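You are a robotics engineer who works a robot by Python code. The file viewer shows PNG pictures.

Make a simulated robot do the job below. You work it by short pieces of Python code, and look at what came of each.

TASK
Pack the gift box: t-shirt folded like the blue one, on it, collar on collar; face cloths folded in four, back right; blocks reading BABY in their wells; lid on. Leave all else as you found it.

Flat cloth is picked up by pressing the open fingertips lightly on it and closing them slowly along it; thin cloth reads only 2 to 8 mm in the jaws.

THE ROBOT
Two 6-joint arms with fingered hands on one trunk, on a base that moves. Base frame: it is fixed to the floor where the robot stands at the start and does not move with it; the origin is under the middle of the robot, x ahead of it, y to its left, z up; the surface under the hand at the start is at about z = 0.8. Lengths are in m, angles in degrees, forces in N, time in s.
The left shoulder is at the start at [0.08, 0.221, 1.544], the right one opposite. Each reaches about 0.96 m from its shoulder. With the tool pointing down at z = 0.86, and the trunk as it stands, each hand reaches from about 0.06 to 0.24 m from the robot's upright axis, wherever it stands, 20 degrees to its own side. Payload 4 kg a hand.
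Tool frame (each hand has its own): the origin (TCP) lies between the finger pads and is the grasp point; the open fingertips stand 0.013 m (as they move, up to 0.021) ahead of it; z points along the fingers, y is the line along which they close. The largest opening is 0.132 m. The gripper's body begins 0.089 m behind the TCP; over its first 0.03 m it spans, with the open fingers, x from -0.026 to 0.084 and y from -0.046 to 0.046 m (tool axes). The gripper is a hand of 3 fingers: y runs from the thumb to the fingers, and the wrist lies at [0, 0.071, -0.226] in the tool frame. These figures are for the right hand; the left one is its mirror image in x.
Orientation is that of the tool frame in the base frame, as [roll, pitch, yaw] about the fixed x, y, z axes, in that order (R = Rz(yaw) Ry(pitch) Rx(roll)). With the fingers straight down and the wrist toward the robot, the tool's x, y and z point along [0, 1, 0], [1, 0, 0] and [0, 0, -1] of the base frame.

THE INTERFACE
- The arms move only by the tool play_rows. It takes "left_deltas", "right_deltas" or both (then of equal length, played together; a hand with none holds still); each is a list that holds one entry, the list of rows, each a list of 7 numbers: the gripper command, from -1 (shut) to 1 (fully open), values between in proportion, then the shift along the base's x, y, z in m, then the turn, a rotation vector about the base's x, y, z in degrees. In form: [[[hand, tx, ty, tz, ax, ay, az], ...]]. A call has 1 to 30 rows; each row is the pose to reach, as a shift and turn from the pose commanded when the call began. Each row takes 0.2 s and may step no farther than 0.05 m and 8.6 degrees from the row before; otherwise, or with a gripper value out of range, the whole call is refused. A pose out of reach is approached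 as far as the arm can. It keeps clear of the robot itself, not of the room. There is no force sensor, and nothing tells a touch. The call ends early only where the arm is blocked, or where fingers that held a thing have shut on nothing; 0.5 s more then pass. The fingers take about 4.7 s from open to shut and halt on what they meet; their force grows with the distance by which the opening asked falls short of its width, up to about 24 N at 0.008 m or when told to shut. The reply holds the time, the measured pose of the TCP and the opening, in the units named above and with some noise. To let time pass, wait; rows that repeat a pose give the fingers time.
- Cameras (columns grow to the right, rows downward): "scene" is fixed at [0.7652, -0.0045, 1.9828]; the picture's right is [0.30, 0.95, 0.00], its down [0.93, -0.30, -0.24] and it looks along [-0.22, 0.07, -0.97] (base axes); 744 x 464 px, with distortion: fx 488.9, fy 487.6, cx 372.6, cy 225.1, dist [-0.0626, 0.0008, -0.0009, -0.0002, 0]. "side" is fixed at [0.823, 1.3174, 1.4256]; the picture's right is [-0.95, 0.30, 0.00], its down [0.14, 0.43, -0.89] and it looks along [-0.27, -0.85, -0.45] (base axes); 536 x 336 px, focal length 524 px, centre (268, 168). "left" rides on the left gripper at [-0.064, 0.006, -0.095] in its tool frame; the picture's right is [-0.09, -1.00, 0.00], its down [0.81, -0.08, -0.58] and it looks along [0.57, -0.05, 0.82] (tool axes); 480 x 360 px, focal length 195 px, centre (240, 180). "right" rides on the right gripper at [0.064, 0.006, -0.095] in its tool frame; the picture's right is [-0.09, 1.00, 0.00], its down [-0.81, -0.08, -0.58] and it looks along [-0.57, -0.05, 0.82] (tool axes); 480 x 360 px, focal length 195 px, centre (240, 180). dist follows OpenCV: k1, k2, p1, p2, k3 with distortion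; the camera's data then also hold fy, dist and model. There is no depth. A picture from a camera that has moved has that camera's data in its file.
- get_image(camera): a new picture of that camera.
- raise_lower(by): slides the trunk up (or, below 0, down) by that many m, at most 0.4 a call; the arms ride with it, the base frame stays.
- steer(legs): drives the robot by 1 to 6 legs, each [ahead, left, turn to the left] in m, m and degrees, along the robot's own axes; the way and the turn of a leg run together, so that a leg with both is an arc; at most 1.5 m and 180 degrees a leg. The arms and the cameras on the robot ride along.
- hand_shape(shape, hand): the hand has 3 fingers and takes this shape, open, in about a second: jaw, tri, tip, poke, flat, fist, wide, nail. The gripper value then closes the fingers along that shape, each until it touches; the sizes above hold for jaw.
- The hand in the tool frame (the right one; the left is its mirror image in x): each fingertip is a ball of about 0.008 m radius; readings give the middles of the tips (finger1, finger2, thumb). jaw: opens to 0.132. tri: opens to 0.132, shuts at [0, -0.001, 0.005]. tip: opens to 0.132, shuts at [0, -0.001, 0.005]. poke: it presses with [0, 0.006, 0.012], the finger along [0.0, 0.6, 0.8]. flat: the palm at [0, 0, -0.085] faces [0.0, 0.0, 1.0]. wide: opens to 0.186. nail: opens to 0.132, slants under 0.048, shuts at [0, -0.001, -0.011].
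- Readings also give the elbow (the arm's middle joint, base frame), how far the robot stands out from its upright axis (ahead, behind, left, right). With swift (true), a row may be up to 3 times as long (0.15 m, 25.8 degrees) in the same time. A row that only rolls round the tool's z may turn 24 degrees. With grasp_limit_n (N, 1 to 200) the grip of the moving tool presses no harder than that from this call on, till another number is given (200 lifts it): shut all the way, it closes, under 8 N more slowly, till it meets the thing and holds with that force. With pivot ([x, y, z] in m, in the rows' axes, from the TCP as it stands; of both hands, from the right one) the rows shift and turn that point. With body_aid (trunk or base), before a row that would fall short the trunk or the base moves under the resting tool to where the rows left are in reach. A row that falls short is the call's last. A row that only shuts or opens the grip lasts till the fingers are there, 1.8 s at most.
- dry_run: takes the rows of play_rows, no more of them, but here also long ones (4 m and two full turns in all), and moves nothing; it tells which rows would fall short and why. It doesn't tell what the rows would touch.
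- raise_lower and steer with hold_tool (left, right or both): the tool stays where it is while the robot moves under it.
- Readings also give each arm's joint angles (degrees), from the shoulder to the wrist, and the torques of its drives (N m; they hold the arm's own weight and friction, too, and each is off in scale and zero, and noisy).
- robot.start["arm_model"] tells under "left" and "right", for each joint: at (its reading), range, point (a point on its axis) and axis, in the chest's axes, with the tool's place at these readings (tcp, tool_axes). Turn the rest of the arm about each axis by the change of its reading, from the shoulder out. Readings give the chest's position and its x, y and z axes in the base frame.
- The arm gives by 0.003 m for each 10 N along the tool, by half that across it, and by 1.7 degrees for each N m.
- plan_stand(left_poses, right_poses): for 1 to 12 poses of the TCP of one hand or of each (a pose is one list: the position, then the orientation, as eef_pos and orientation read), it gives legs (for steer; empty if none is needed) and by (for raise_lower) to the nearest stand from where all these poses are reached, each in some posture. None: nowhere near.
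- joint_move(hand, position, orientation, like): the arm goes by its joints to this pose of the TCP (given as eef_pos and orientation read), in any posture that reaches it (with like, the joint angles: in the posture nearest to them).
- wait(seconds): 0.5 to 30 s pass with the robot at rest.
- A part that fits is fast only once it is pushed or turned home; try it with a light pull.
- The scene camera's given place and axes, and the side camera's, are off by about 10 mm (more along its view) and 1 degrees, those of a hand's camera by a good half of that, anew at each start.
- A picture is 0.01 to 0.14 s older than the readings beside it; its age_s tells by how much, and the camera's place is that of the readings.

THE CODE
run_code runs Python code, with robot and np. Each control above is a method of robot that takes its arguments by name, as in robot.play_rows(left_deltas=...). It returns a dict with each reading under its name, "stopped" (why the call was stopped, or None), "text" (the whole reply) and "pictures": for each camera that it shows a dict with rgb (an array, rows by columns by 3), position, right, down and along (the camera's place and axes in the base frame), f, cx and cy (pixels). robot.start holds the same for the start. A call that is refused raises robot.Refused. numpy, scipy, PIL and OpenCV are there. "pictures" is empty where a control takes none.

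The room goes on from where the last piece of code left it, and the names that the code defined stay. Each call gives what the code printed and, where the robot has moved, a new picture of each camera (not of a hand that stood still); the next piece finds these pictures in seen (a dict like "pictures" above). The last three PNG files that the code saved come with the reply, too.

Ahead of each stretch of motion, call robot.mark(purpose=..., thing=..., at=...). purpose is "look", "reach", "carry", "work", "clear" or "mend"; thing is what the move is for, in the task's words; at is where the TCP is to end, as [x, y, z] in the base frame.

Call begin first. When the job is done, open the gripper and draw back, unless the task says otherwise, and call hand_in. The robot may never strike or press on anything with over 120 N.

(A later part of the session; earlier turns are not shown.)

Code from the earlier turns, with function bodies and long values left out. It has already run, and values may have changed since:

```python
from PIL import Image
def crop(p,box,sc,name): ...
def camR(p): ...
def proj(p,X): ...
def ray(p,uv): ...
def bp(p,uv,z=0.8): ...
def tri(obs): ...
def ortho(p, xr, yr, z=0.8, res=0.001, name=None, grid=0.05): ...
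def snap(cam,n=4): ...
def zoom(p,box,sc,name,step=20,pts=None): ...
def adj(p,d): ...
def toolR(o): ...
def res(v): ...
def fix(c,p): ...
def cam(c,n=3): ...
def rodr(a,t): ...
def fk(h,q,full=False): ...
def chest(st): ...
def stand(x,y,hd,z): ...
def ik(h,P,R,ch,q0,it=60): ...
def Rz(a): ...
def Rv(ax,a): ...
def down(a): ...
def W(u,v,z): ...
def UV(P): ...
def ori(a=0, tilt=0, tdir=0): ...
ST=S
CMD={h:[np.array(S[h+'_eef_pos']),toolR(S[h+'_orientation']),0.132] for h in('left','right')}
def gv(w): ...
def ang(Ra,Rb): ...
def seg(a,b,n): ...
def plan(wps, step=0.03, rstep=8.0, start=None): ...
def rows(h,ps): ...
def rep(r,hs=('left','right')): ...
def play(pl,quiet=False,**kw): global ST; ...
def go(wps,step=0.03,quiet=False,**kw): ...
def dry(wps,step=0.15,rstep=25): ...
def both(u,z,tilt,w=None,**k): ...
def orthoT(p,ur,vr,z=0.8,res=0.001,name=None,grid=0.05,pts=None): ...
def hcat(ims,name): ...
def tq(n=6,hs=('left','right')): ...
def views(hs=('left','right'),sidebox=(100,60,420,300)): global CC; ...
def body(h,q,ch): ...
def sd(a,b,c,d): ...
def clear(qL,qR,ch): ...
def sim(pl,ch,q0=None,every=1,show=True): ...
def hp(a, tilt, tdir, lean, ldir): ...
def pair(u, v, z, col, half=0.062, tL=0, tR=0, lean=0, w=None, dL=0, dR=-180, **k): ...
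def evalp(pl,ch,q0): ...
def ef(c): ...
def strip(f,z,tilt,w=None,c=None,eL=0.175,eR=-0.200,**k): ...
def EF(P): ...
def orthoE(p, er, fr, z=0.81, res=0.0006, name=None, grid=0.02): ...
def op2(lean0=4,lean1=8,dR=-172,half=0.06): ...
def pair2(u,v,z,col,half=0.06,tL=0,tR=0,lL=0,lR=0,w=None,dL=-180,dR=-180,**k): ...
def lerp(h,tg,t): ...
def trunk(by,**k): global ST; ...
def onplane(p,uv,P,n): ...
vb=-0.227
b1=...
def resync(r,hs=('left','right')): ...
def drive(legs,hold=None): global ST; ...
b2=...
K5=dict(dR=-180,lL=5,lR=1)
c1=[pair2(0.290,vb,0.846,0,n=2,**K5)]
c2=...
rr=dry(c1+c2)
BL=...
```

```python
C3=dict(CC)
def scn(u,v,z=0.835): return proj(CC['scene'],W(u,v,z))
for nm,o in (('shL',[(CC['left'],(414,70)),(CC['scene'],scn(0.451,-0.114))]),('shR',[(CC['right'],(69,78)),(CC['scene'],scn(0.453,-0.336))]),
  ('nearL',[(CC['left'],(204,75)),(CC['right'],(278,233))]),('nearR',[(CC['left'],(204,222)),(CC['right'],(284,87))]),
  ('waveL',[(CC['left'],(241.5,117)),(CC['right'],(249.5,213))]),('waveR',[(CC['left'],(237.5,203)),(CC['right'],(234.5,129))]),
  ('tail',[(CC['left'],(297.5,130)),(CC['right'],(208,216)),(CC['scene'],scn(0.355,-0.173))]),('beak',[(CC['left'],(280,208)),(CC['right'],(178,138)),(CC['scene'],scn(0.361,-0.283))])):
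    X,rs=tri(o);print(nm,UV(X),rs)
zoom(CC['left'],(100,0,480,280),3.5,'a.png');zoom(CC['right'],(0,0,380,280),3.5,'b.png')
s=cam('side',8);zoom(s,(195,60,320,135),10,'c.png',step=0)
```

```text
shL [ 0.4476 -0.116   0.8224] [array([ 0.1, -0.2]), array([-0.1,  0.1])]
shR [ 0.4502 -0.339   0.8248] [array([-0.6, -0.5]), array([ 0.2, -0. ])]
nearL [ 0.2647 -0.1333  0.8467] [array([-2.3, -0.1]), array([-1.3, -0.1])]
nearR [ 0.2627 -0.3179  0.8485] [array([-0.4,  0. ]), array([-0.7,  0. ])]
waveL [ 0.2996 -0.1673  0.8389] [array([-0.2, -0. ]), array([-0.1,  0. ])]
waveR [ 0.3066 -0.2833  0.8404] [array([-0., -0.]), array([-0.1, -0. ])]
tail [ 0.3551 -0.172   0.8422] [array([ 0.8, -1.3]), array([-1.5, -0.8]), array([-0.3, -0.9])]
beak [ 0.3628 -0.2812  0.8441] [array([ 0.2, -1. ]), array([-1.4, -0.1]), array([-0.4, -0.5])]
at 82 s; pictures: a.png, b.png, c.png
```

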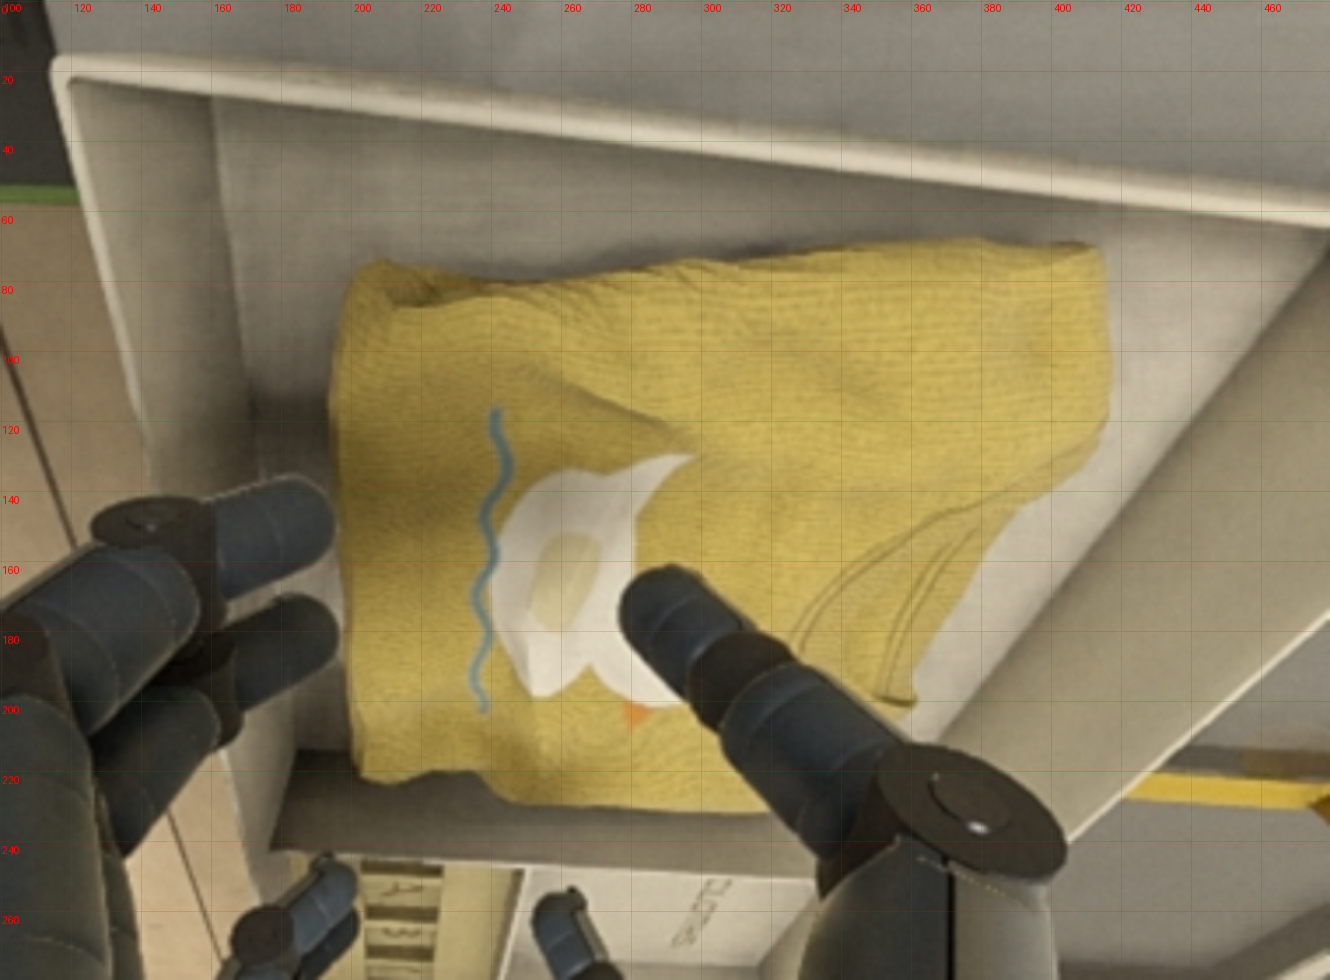

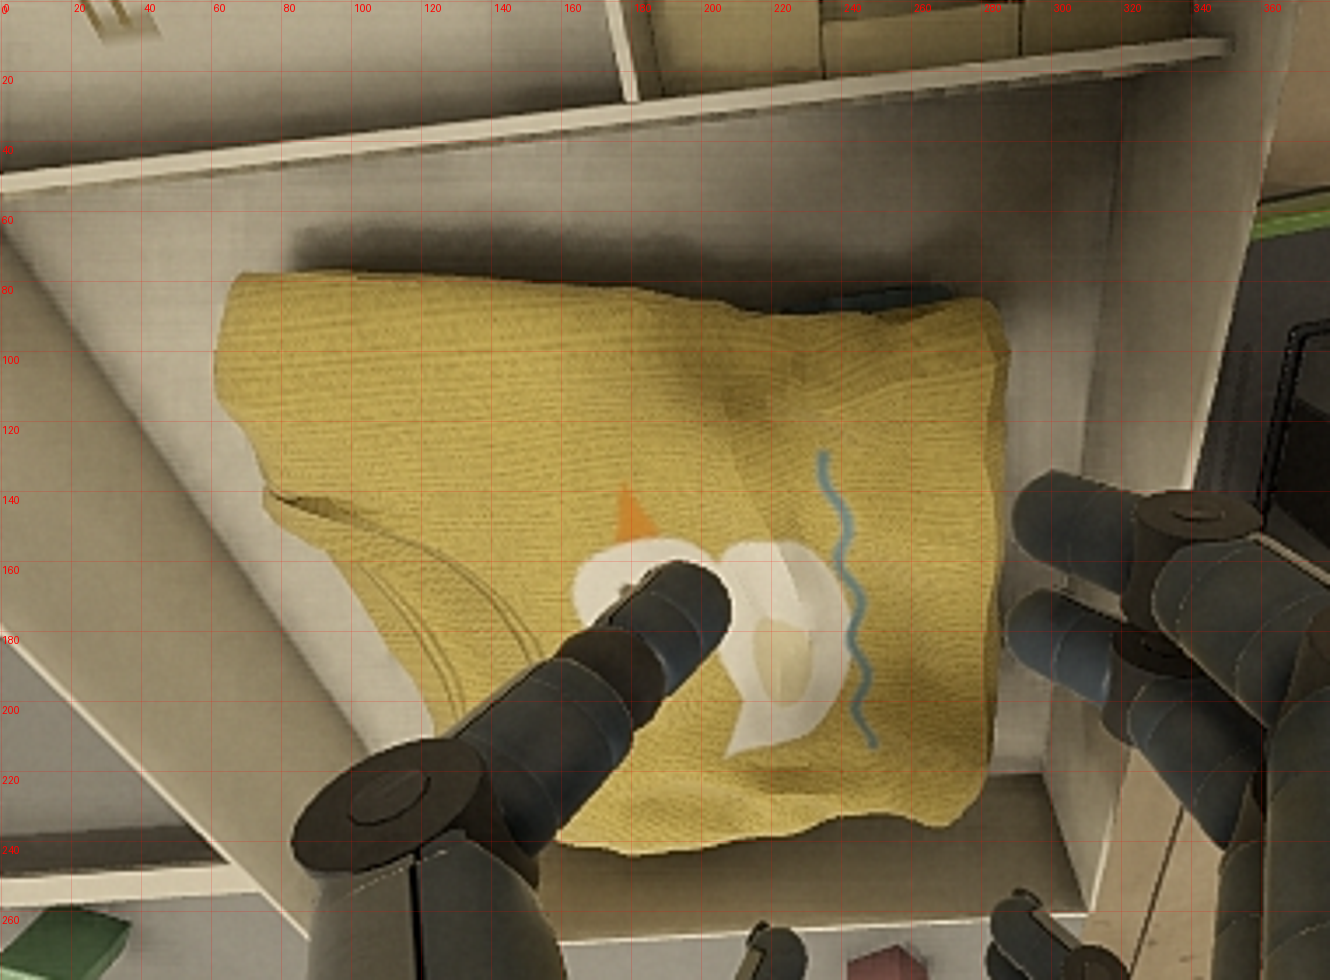

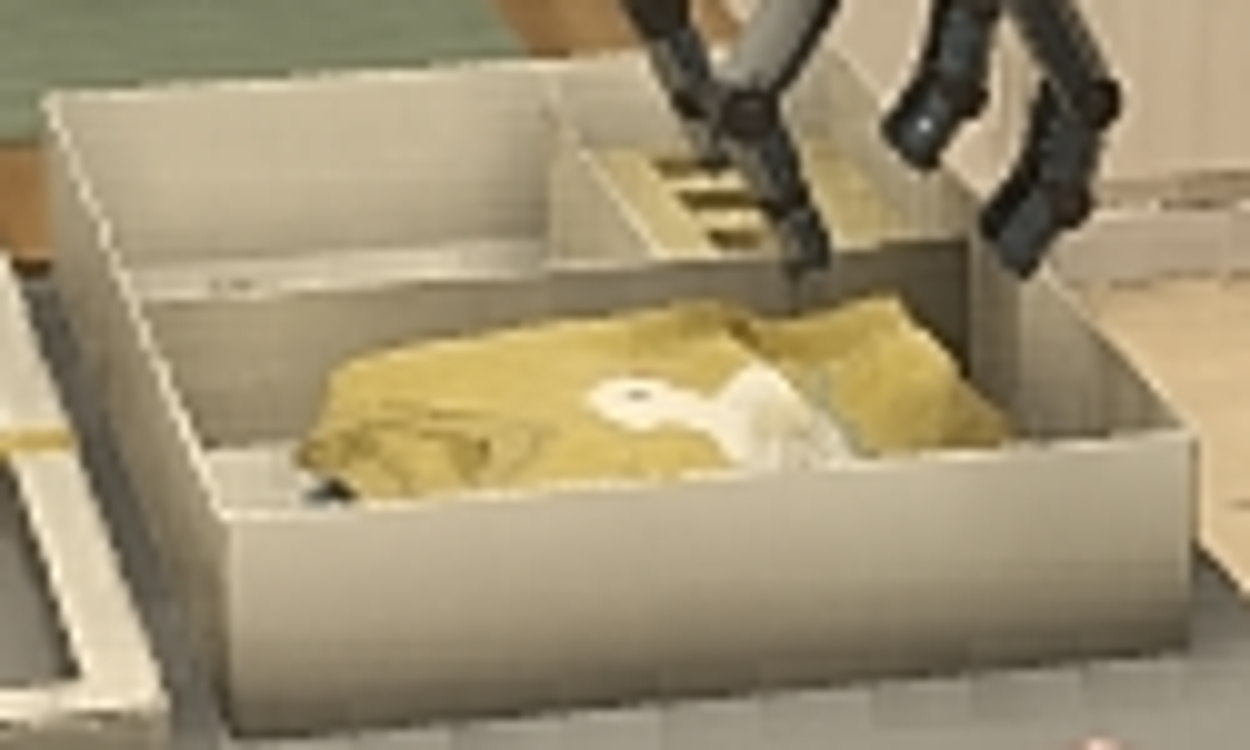

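```python
for nm,o in (('NL',[(CC['left'],(119.5,22)),(CC['right'],(310.5,260.5))]),('divN',[(CC['left'],(178,242)),(CC['right'],(350,15))]),('div/sd',[(CC['left'],(248.5,247.5)),(CC['right'],(180,29))])):
    X,rs=tri(o);print(nm,UV(X),rs)
print('left wall in',UV(bp(CC['left'],[(200,31.5),(300,43),(460,62.5)],0.862)))
print('divider in',UV(bp(CC['right'],[(0,54.5),(160,35.5),(300,20)],0.859)))
TIL=28;WO=0.12
def thumbpose(u,v,z,a):
    R=ori(a,TIL,180);return (W(u,v,z)-R@[0,-0.069,0.004],R,WO)
def tuck(vl,vr,z,u=0.425,**k): return dict(left=thumbpose(u,vl,z,-180),right=thumbpose(u,vr,z,-180),**k)
t1=[tuck(-0.119,-0.342,0.90,n=13),tuck(-0.119,-0.342,0.82),tuck(-0.135,-0.325,0.826),tuck(-0.144,-0.309,0.832),tuck(-0.14,-0.313,0.89)]
sim(plan(t1,0.05,12),chest(ST),every=3);dry(t1);
```

```text
NL [ 0.2227 -0.1044  0.8728] [array([0.8, 0. ]), array([0.3, 0.1])]
divN [ 0.2244 -0.3585  0.8572] [array([-0.8,  0.2]), array([-2.1,  0.3])]
div/sd [ 0.3323 -0.3616  0.8575] [array([1. , 0.3]), array([ 2.4, -0.3])]
left wall in [[ 0.2667 -0.1049  0.862 ]
 [ 0.3316 -0.1045  0.862 ]
 [ 0.4444 -0.1043  0.862 ]]
divider in [[ 0.4619 -0.3593  0.859 ]
 [ 0.3478 -0.3594  0.859 ]
 [ 0.2554 -0.3589  0.859 ]]
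0  l [-54, 16, 94, -25, -82, -132] e0.000 dq2 r [19, -13, 127, 9, -78, 167] e0.000 dq3 (np.float64(0.018), 3, 3)
3  l [-50, 20, 90, -20, -85, -136] e0.000 dq2 r [19, -5, 122, 8, -86, 167] e0.000 dq3 (np.float64(0.035), 3, 3)
6  l [-46, 24, 85, -15, -88, -140] e0.000 dq2 r [19, 1, 116, 6, -93, 167] e0.000 dq2 (np.float64(0.053), 3, 3)
9  l [-43, 28, 78, -10, -91, -143] e0.000 dq2 r [19, 8, 108, 5, -98, 167] e0.000 dq3 (np.float64(0.07), 3, 3)
12  l [-40, 33, 70, -7, -93, -146] e0.000 dq3 r [19, 14, 100, 3, -102, 166] e0.000 dq3 (np.float64(0.088), 3, 3)
15  l [-41, 35, 54, -7, -80, -143] e0.000 dq2 r [17, 11, 91, 3, -91, 168] e0.000 dq2 (np.float64(0.055), 3, 3)
18  l [-41, 36, 64, -7, -90, -144] e0.000 dq5 r [16, 12, 100, 2, -101, 169] e0.000 dq5 (np.float64(0.038), 3, 3)
worst 0.0001 clear (np.float64(0.018), 3, 3)
17 every row is in reach
left fingertips at the last pose, as now bent (base frame): [[0.321, -0.154, 0.939], [0.319, -0.178, 0.939], [0.38, -0.17, 0.908]]
right fingertips at the last pose, as now bent (base frame): [[0.306, -0.351, 0.938], [0.307, -0.327, 0.937], [0.366, -0.343, 0.908]]
at 82 s; pictures: scene, side
```

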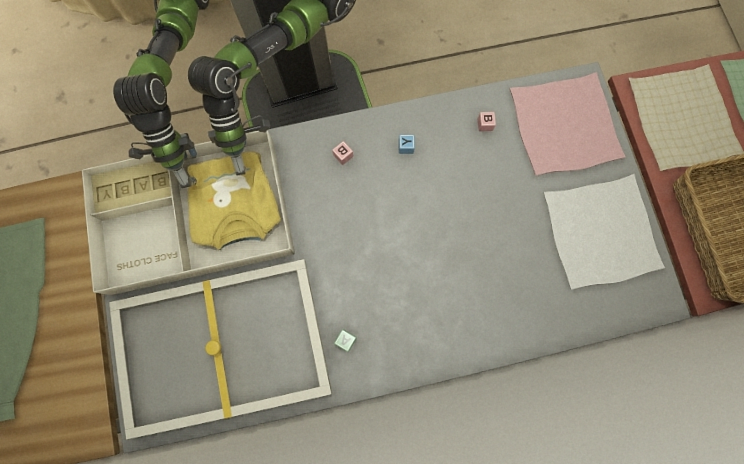

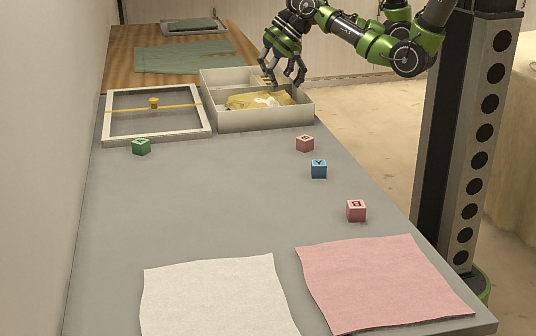

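```python
print(ST['clock'],[(h,UV(CMD[h][0])) for h in CMD])
TIL=33;WO=0.13
def thumbpose(u,v,z,a):
    R=ori(a,TIL,180);return (W(u,v,z)-R@[0,-0.074,0.004],R,WO)
t1=[tuck(-0.117,-0.345,0.885,n=14)]
rr=dry(t1+[tuck(-0.117,-0.345,0.82),tuck(-0.144,-0.309,0.832)])
if 'every row is in reach' in rr['text']:
    robot.mark(purpose='work',thing='t-shirt (tuck the shoulders in to the width of the blue one)',at=[float(x) for x in tuck(-0.144,-0.309,0.832)['left'][0]])
    r=go(t1)
    views(sidebox=(150,0,350,160))
    for h in('left','right'): print(h,UV(np.array(r[h+'_eef_pos'])+np.array(r[h+'_fingertips'])@toolR(r[h+'_orientation']).T))
```

```text
81.7 [('left', array([ 0.3  , -0.167,  0.925])), ('right', array([ 0.3  , -0.287,  0.925]))]
16 every row is in reach
left fingertips at the last pose, as now bent (base frame): [[0.321, -0.158, 0.891], [0.319, -0.182, 0.891], [0.377, -0.174, 0.856]]
right fingertips at the last pose, as now bent (base frame): [[0.307, -0.347, 0.891], [0.308, -0.323, 0.89], [0.364, -0.339, 0.855]]
left uvz [ 0.3628 -0.1172  0.9309] err mm [-2.3 -0.2  2.2] rot 0.2 gap 0.1305 q [-38.8, 34.9, 0.0, 65.9, -3.9, -94.9, -146.1]
   tips [[-0.0126, 0.0727, 0.0056], [0.0118, 0.0727, 0.0047], [-0.0002, -0.0749, 0.0034]] tipz [0.9659 0.9667 0.8871] tq [1.0, 20.97, 0.31, 7.54, -0.15, -0.21, 0.24]
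right uvz [ 0.3626 -0.3452  0.9304] err mm [-2.5 -0.2  1.7] rot 0.2 gap 0.1293 q [19.4, 15.2, 0.0, 96.9, 1.7, -104.9, 165.7]
   tips [[0.0124, 0.0731, 0.0055], [-0.0119, 0.0728, 0.0043], [0.0004, -0.075, 0.0044]] tipz [0.9655 0.9663 0.886 ] tq [0.8, 19.56, 0.76, 10.55, 0.05, 0.32, 0.03]
t 85.1 chest [-0.1217, -0.0019, 1.419] base [-0.1267, -0.001, -0.0]
left [[ 0.2988 -0.1048  0.9659]
 [ 0.2994 -0.1292  0.9667]
 [ 0.4237 -0.1169  0.8871]]
right [[ 0.2982 -0.3575  0.9655]
 [ 0.2991 -0.3332  0.9663]
 [ 0.4232 -0.3458  0.886 ]]
at 85 s; pictures: scene, right, left, side, a.png, b.png
```

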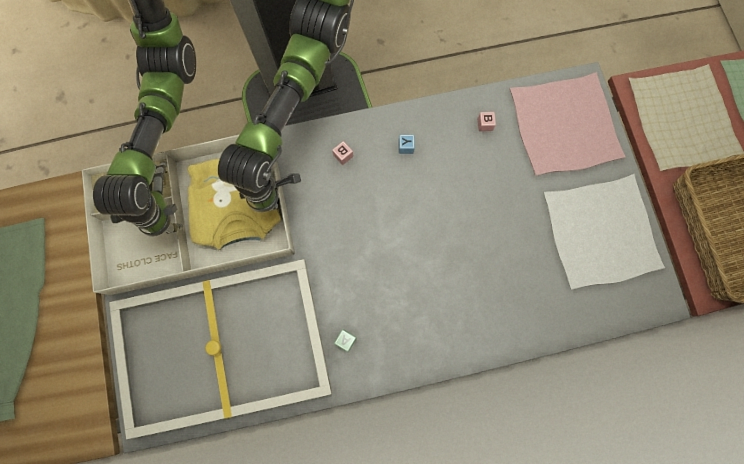

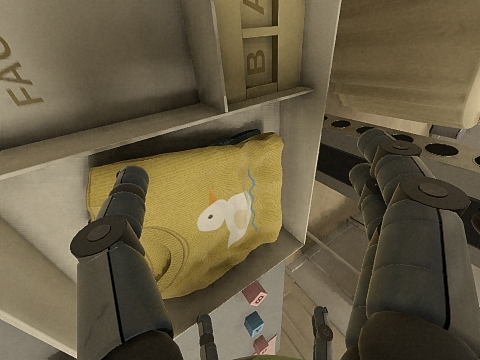

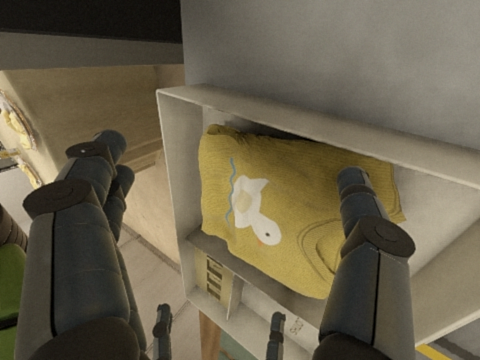

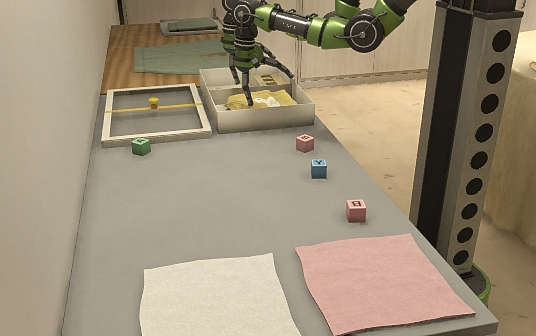

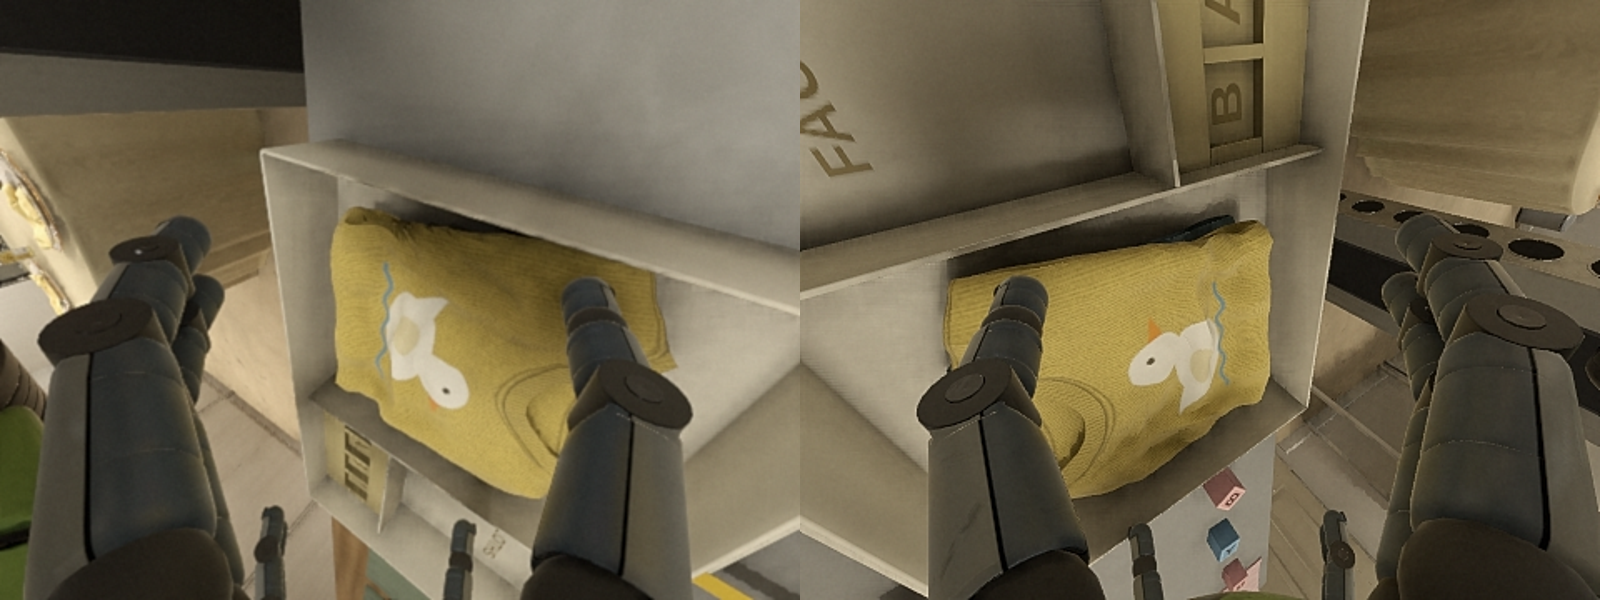

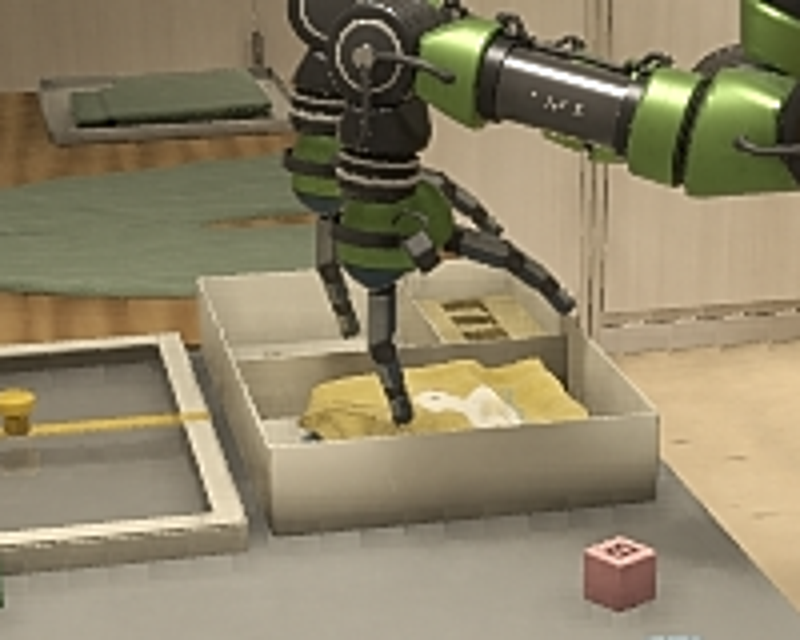

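```python
C4=dict(CC)
X,rs=tri([(C3['left'],(119.5,22)),(C3['right'],(310.5,260.5)),(C4['left'],(158.5,92)),(C4['right'],(303,244))]);print(UV(X),rs)
X,rs=tri([(C3['right'],(180,29)),(C4['right'],(227,112))]);print(UV(X),rs)
for z in(0.862,0.866,0.87):
    print(z,UV(bp(C3['left'],[(300,43),(460,62.5)],z))[:,1],UV(bp(C4['left'],[(240,117),(470,187)],z))[:,1],UV(bp(C3['right'],[(0,54.5),(160,35.5)],z-0.008))[:,1],UV(bp(C4['right'],[(0,178),(160,131)],z-0.008))[:,1])
zoom(C4['left'],(140,60,480,260),4,'a.png');zoom(C4['right'],(0,60,340,260),4,'b.png')
```

```text
[ 0.222  -0.1042  0.8724] [array([-0.3, -0.5]), array([ 0.8, -0.1]), array([0.8, 0.6]), array([-0.1,  0.5])]
[ 0.3328 -0.362   0.861 ] [array([ 0.2, -1. ]), array([-0.1,  0.7])]
0.862 [-0.1045 -0.1043] [-0.1079 -0.108 ] [-0.3596 -0.3596] [-0.3586 -0.36  ]
0.866 [-0.1042 -0.104 ] [-0.1065 -0.1065] [-0.3594 -0.3595] [-0.3598 -0.3612]
0.87 [-0.1039 -0.1038] [-0.105  -0.1051] [-0.3592 -0.3593] [-0.3611 -0.3625]
at 85 s; pictures: a.png, b.png
```

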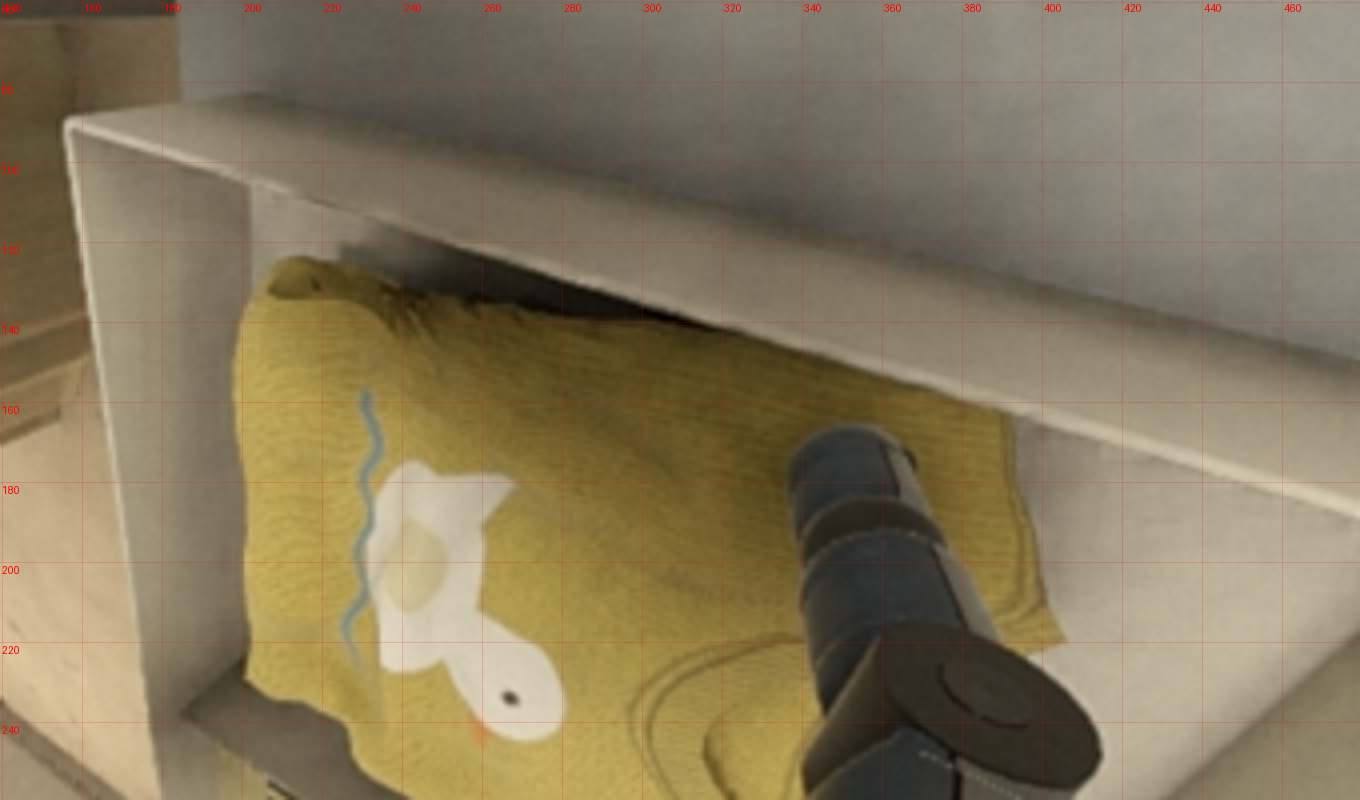

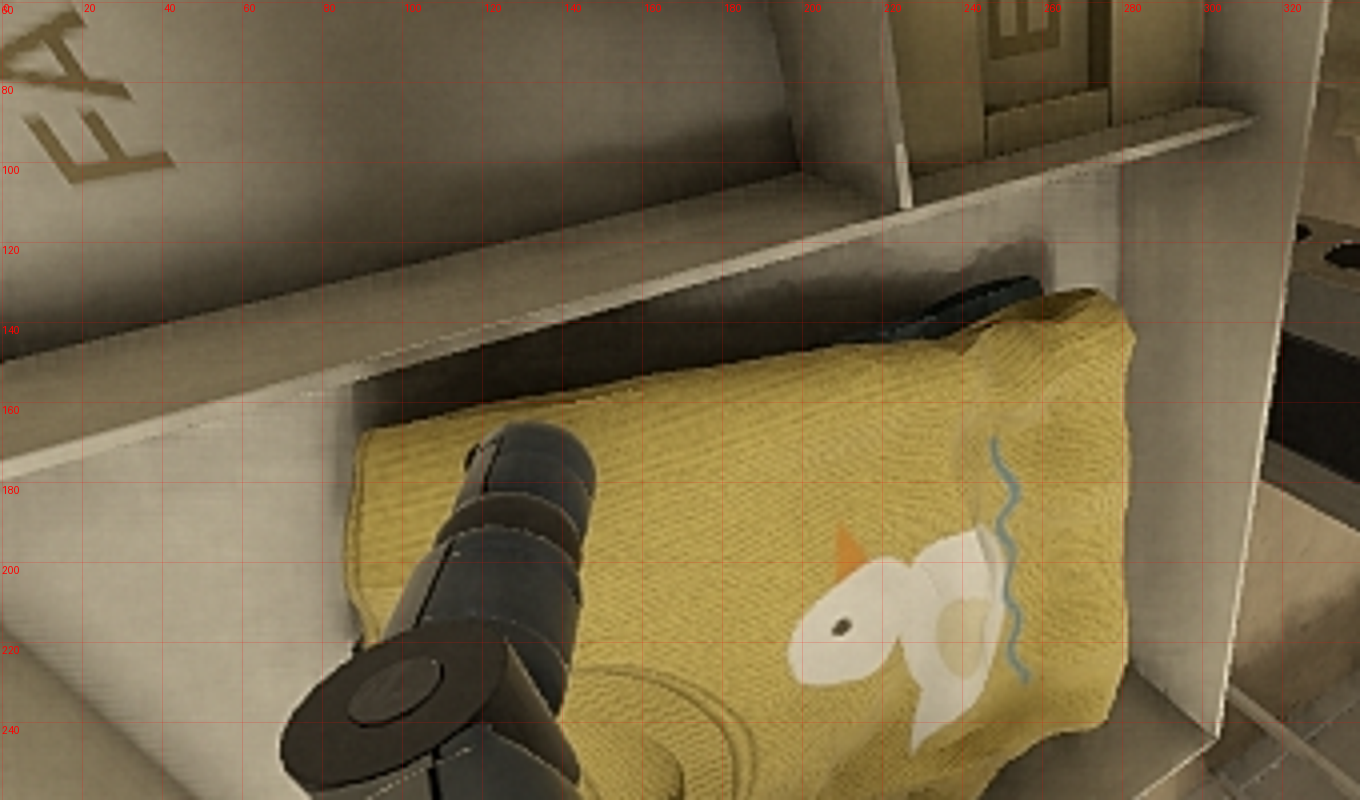

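```python
r=go([tuck(-0.116,-0.347,0.865,u=0.43),tuck(-0.116,-0.347,0.815,u=0.43)],step=0.014)
C5={c:cam(c,1) for c in('left','right')}
if not r['stopped']:
    r=go([tuck(-0.128,-0.330,0.817,u=0.43),tuck(-0.138,-0.316,0.824,u=0.43),tuck(-0.147,-0.305,0.829,u=0.43)],step=0.007)
views(sidebox=(150,0,350,160))
hcat([Image.fromarray(C5[h]['rgb']).resize((800,600),Image.BICUBIC) for h in('left','right')],'c.png')
```

```text
left uvz [ 0.3683 -0.1166  0.8603] err mm [-1.8 -0.6  1.6] rot 0.2 gap 0.1305 q [-38.5, 36.3, 0.0, 51.8, -3.9, -82.1, -145.5]
   tips [[-0.0126, 0.0727, 0.0056], [0.0118, 0.0727, 0.0047], [0.0003, -0.0738, 0.0042]] tipz [0.8953 0.8961 0.8165] tq [0.29, 20.99, 0.28, 7.4, -0.13, -0.12, 0.25]
right uvz [ 0.3681 -0.3474  0.8604] err mm [-2.  -0.4  1.7] rot 0.1 gap 0.1293 q [19.5, 14.3, 0.0, 86.2, 1.7, -93.6, 165.3]
   tips [[0.0124, 0.0731, 0.0055], [-0.0119, 0.0728, 0.0043], [0.0004, -0.075, 0.0044]] tipz [0.8956 0.8964 0.8159] tq [-0.02, 20.07, 0.74, 10.82, 0.06, 0.12, 0.14]
t 86.9 chest [-0.1216, -0.0019, 1.419] base [-0.1267, -0.001, -0.0]
left uvz [ 0.368  -0.1474  0.8741] err mm [-2.1 -0.4  1.4] rot 0.1 gap 0.1296 q [-40.9, 40.2, 0.0, 47.3, -4.2, -81.7, -143.1]
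   tips [[-0.0126, 0.0727, 0.0056], [0.0118, 0.0727, 0.0047], [0.0003, -0.0738, 0.0042]] tipz [0.9091 0.9099 0.8303] tq [0.37, 21.7, -0.13, 7.46, 0.06, 0.05, 0.17]
right uvz [ 0.3683 -0.3057  0.8741] err mm [-1.8 -0.7  1.4] rot 0.1 gap 0.1293 q [14.5, 13.2, 0.0, 90.1, 1.1, -96.2, 170.3]
   tips [[0.0124, 0.0731, 0.0055], [-0.0119, 0.0728, 0.0043], [0.0004, -0.075, 0.0044]] tipz [0.9093 0.9101 0.8296] tq [-0.18, 18.44, 0.74, 11.75, 0.11, 0.15, 0.19]
t 89.2 chest [-0.1216, -0.002, 1.419] base [-0.1267, -0.001, -0.0]
at 90 s; pictures: scene, right, left, side, a.png, b.png, c.png
```

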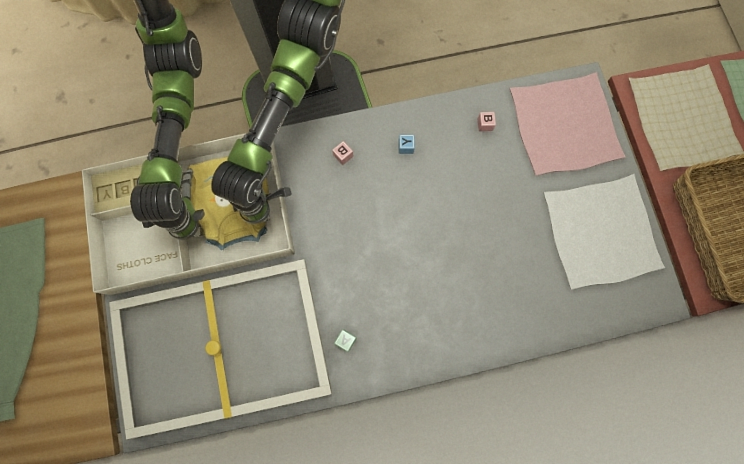

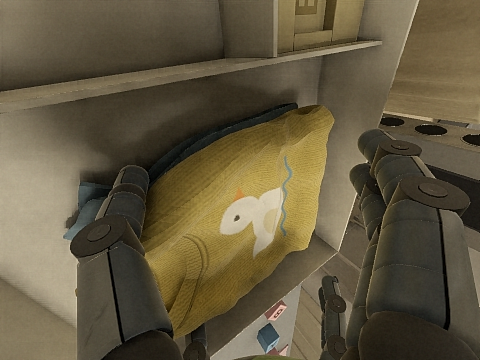

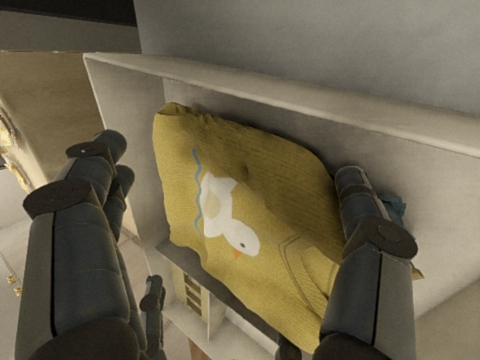

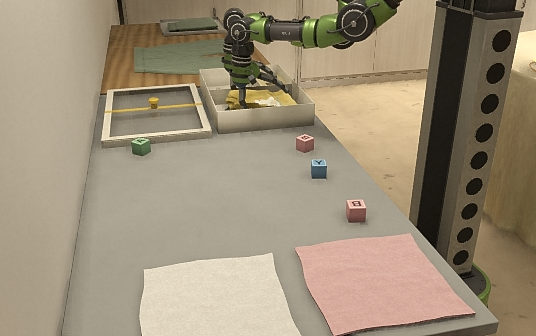

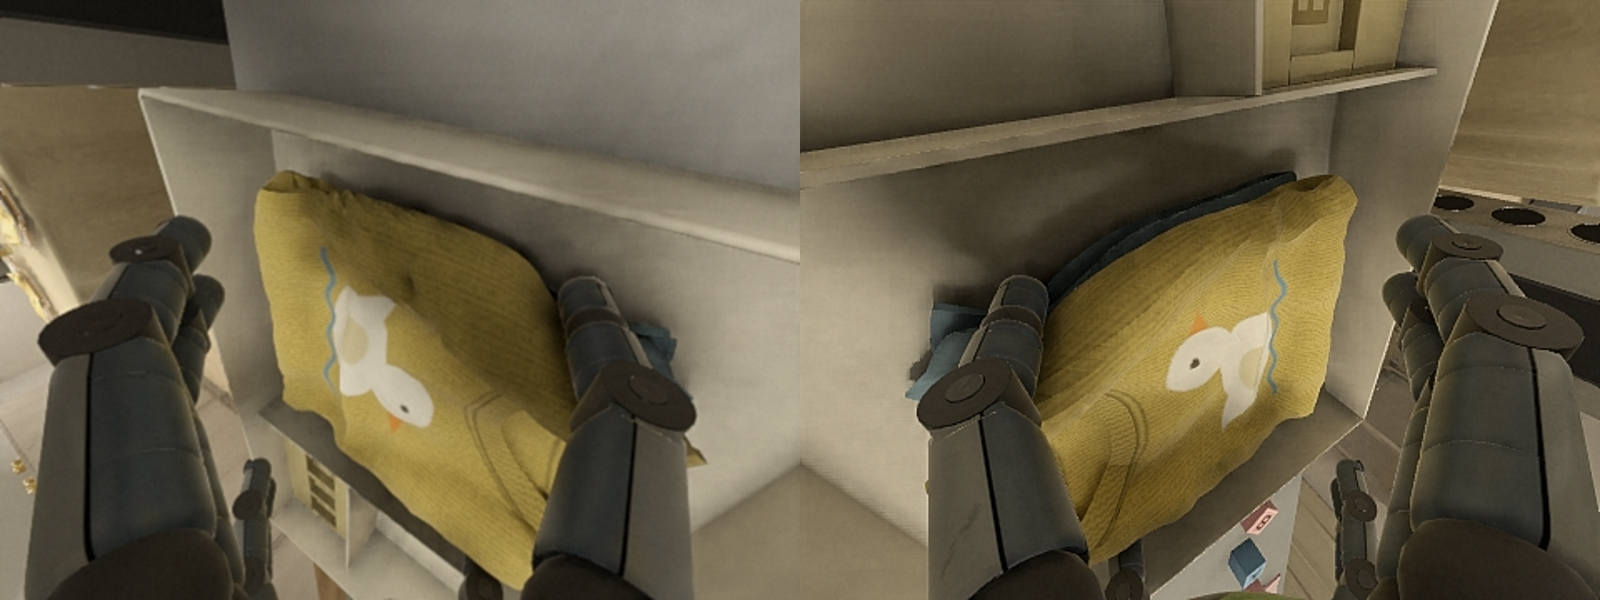

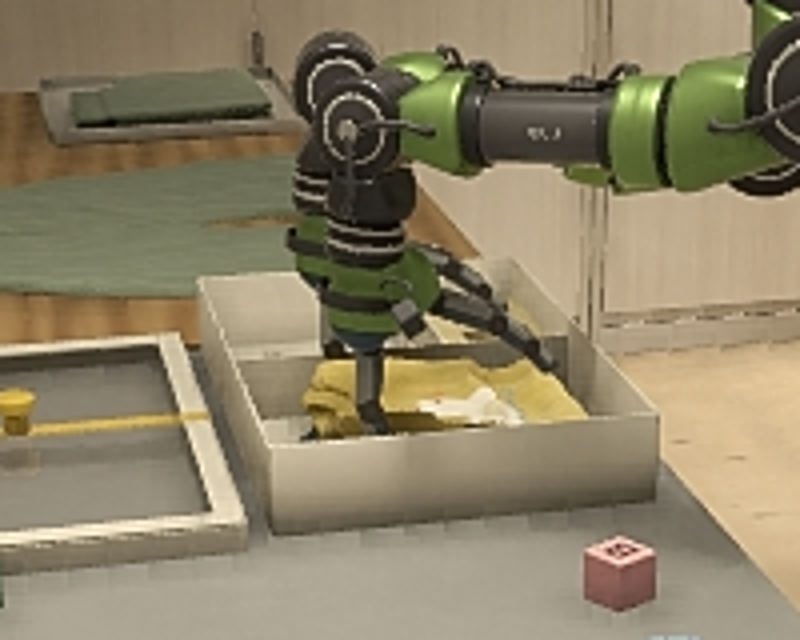

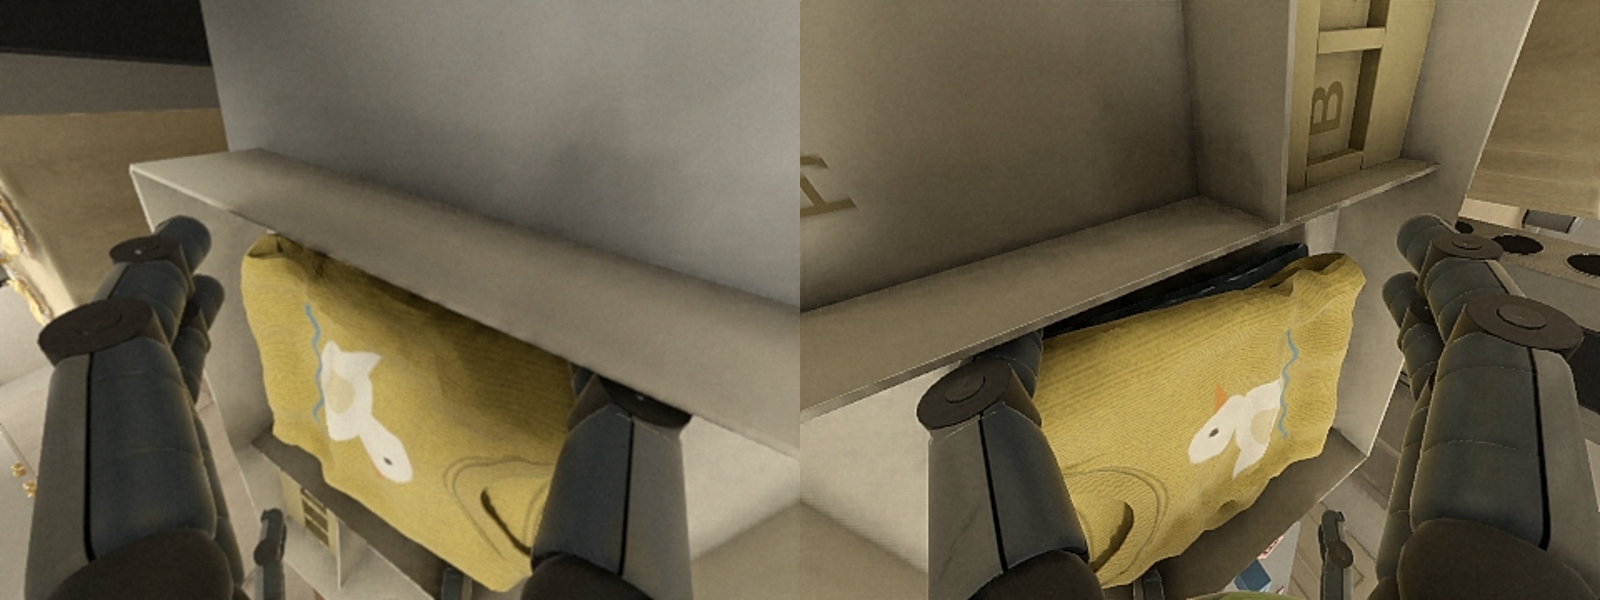

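```python
robot.mark(purpose='clear',thing='t-shirt',at=[float(x) for x in tuck(-0.125,-0.33,0.92,u=0.43)['left'][0]])
r=go([tuck(-0.136,-0.317,0.833,u=0.43),tuck(-0.128,-0.328,0.85,u=0.43)],step=0.008,quiet=True)
r=go([tuck(-0.125,-0.335,0.92,u=0.43)],step=0.02)
views(sidebox=(150,0,350,160))
hcat([orthoT(CC[h],(0.2,0.58),(-0.39,-0.07),0.828,0.0006,None,grid=0.02,pts=BL) for h in('left','right','scene')],'c.png')
```

```text
left uvz [ 0.368  -0.1255  0.9656] err mm [-2.1 -0.5  1.9] rot 0.2 gap 0.1302 q [-39.2, 37.2, 0.0, 67.7, -4.0, -99.0, -146.0]
   tips [[-0.0126, 0.0727, 0.0056], [0.0118, 0.0727, 0.0047], [0.0, -0.0754, 0.0042]] tipz [1.0005 1.0013 0.921 ] tq [1.22, 20.79, 0.41, 7.31, 0.07, 0.0, 0.11]
right uvz [ 0.3685 -0.3357  0.9652] err mm [-1.6 -0.7  1.5] rot 0.1 gap 0.1293 q [18.1, 17.4, 0.0, 99.8, 1.7, -110.2, 167.1]
   tips [[0.0124, 0.0731, 0.0055], [-0.0119, 0.0728, 0.0043], [0.0004, -0.075, 0.0044]] tipz [1.0004 1.0012 0.9207] tq [0.06, 20.85, 0.52, 10.85, 0.03, 0.15, 0.12]
t 92.7 chest [-0.1215, -0.002, 1.419] base [-0.1267, -0.001, -0.0]
at 93 s; pictures: scene, right, left, side, a.png, b.png, c.png
```

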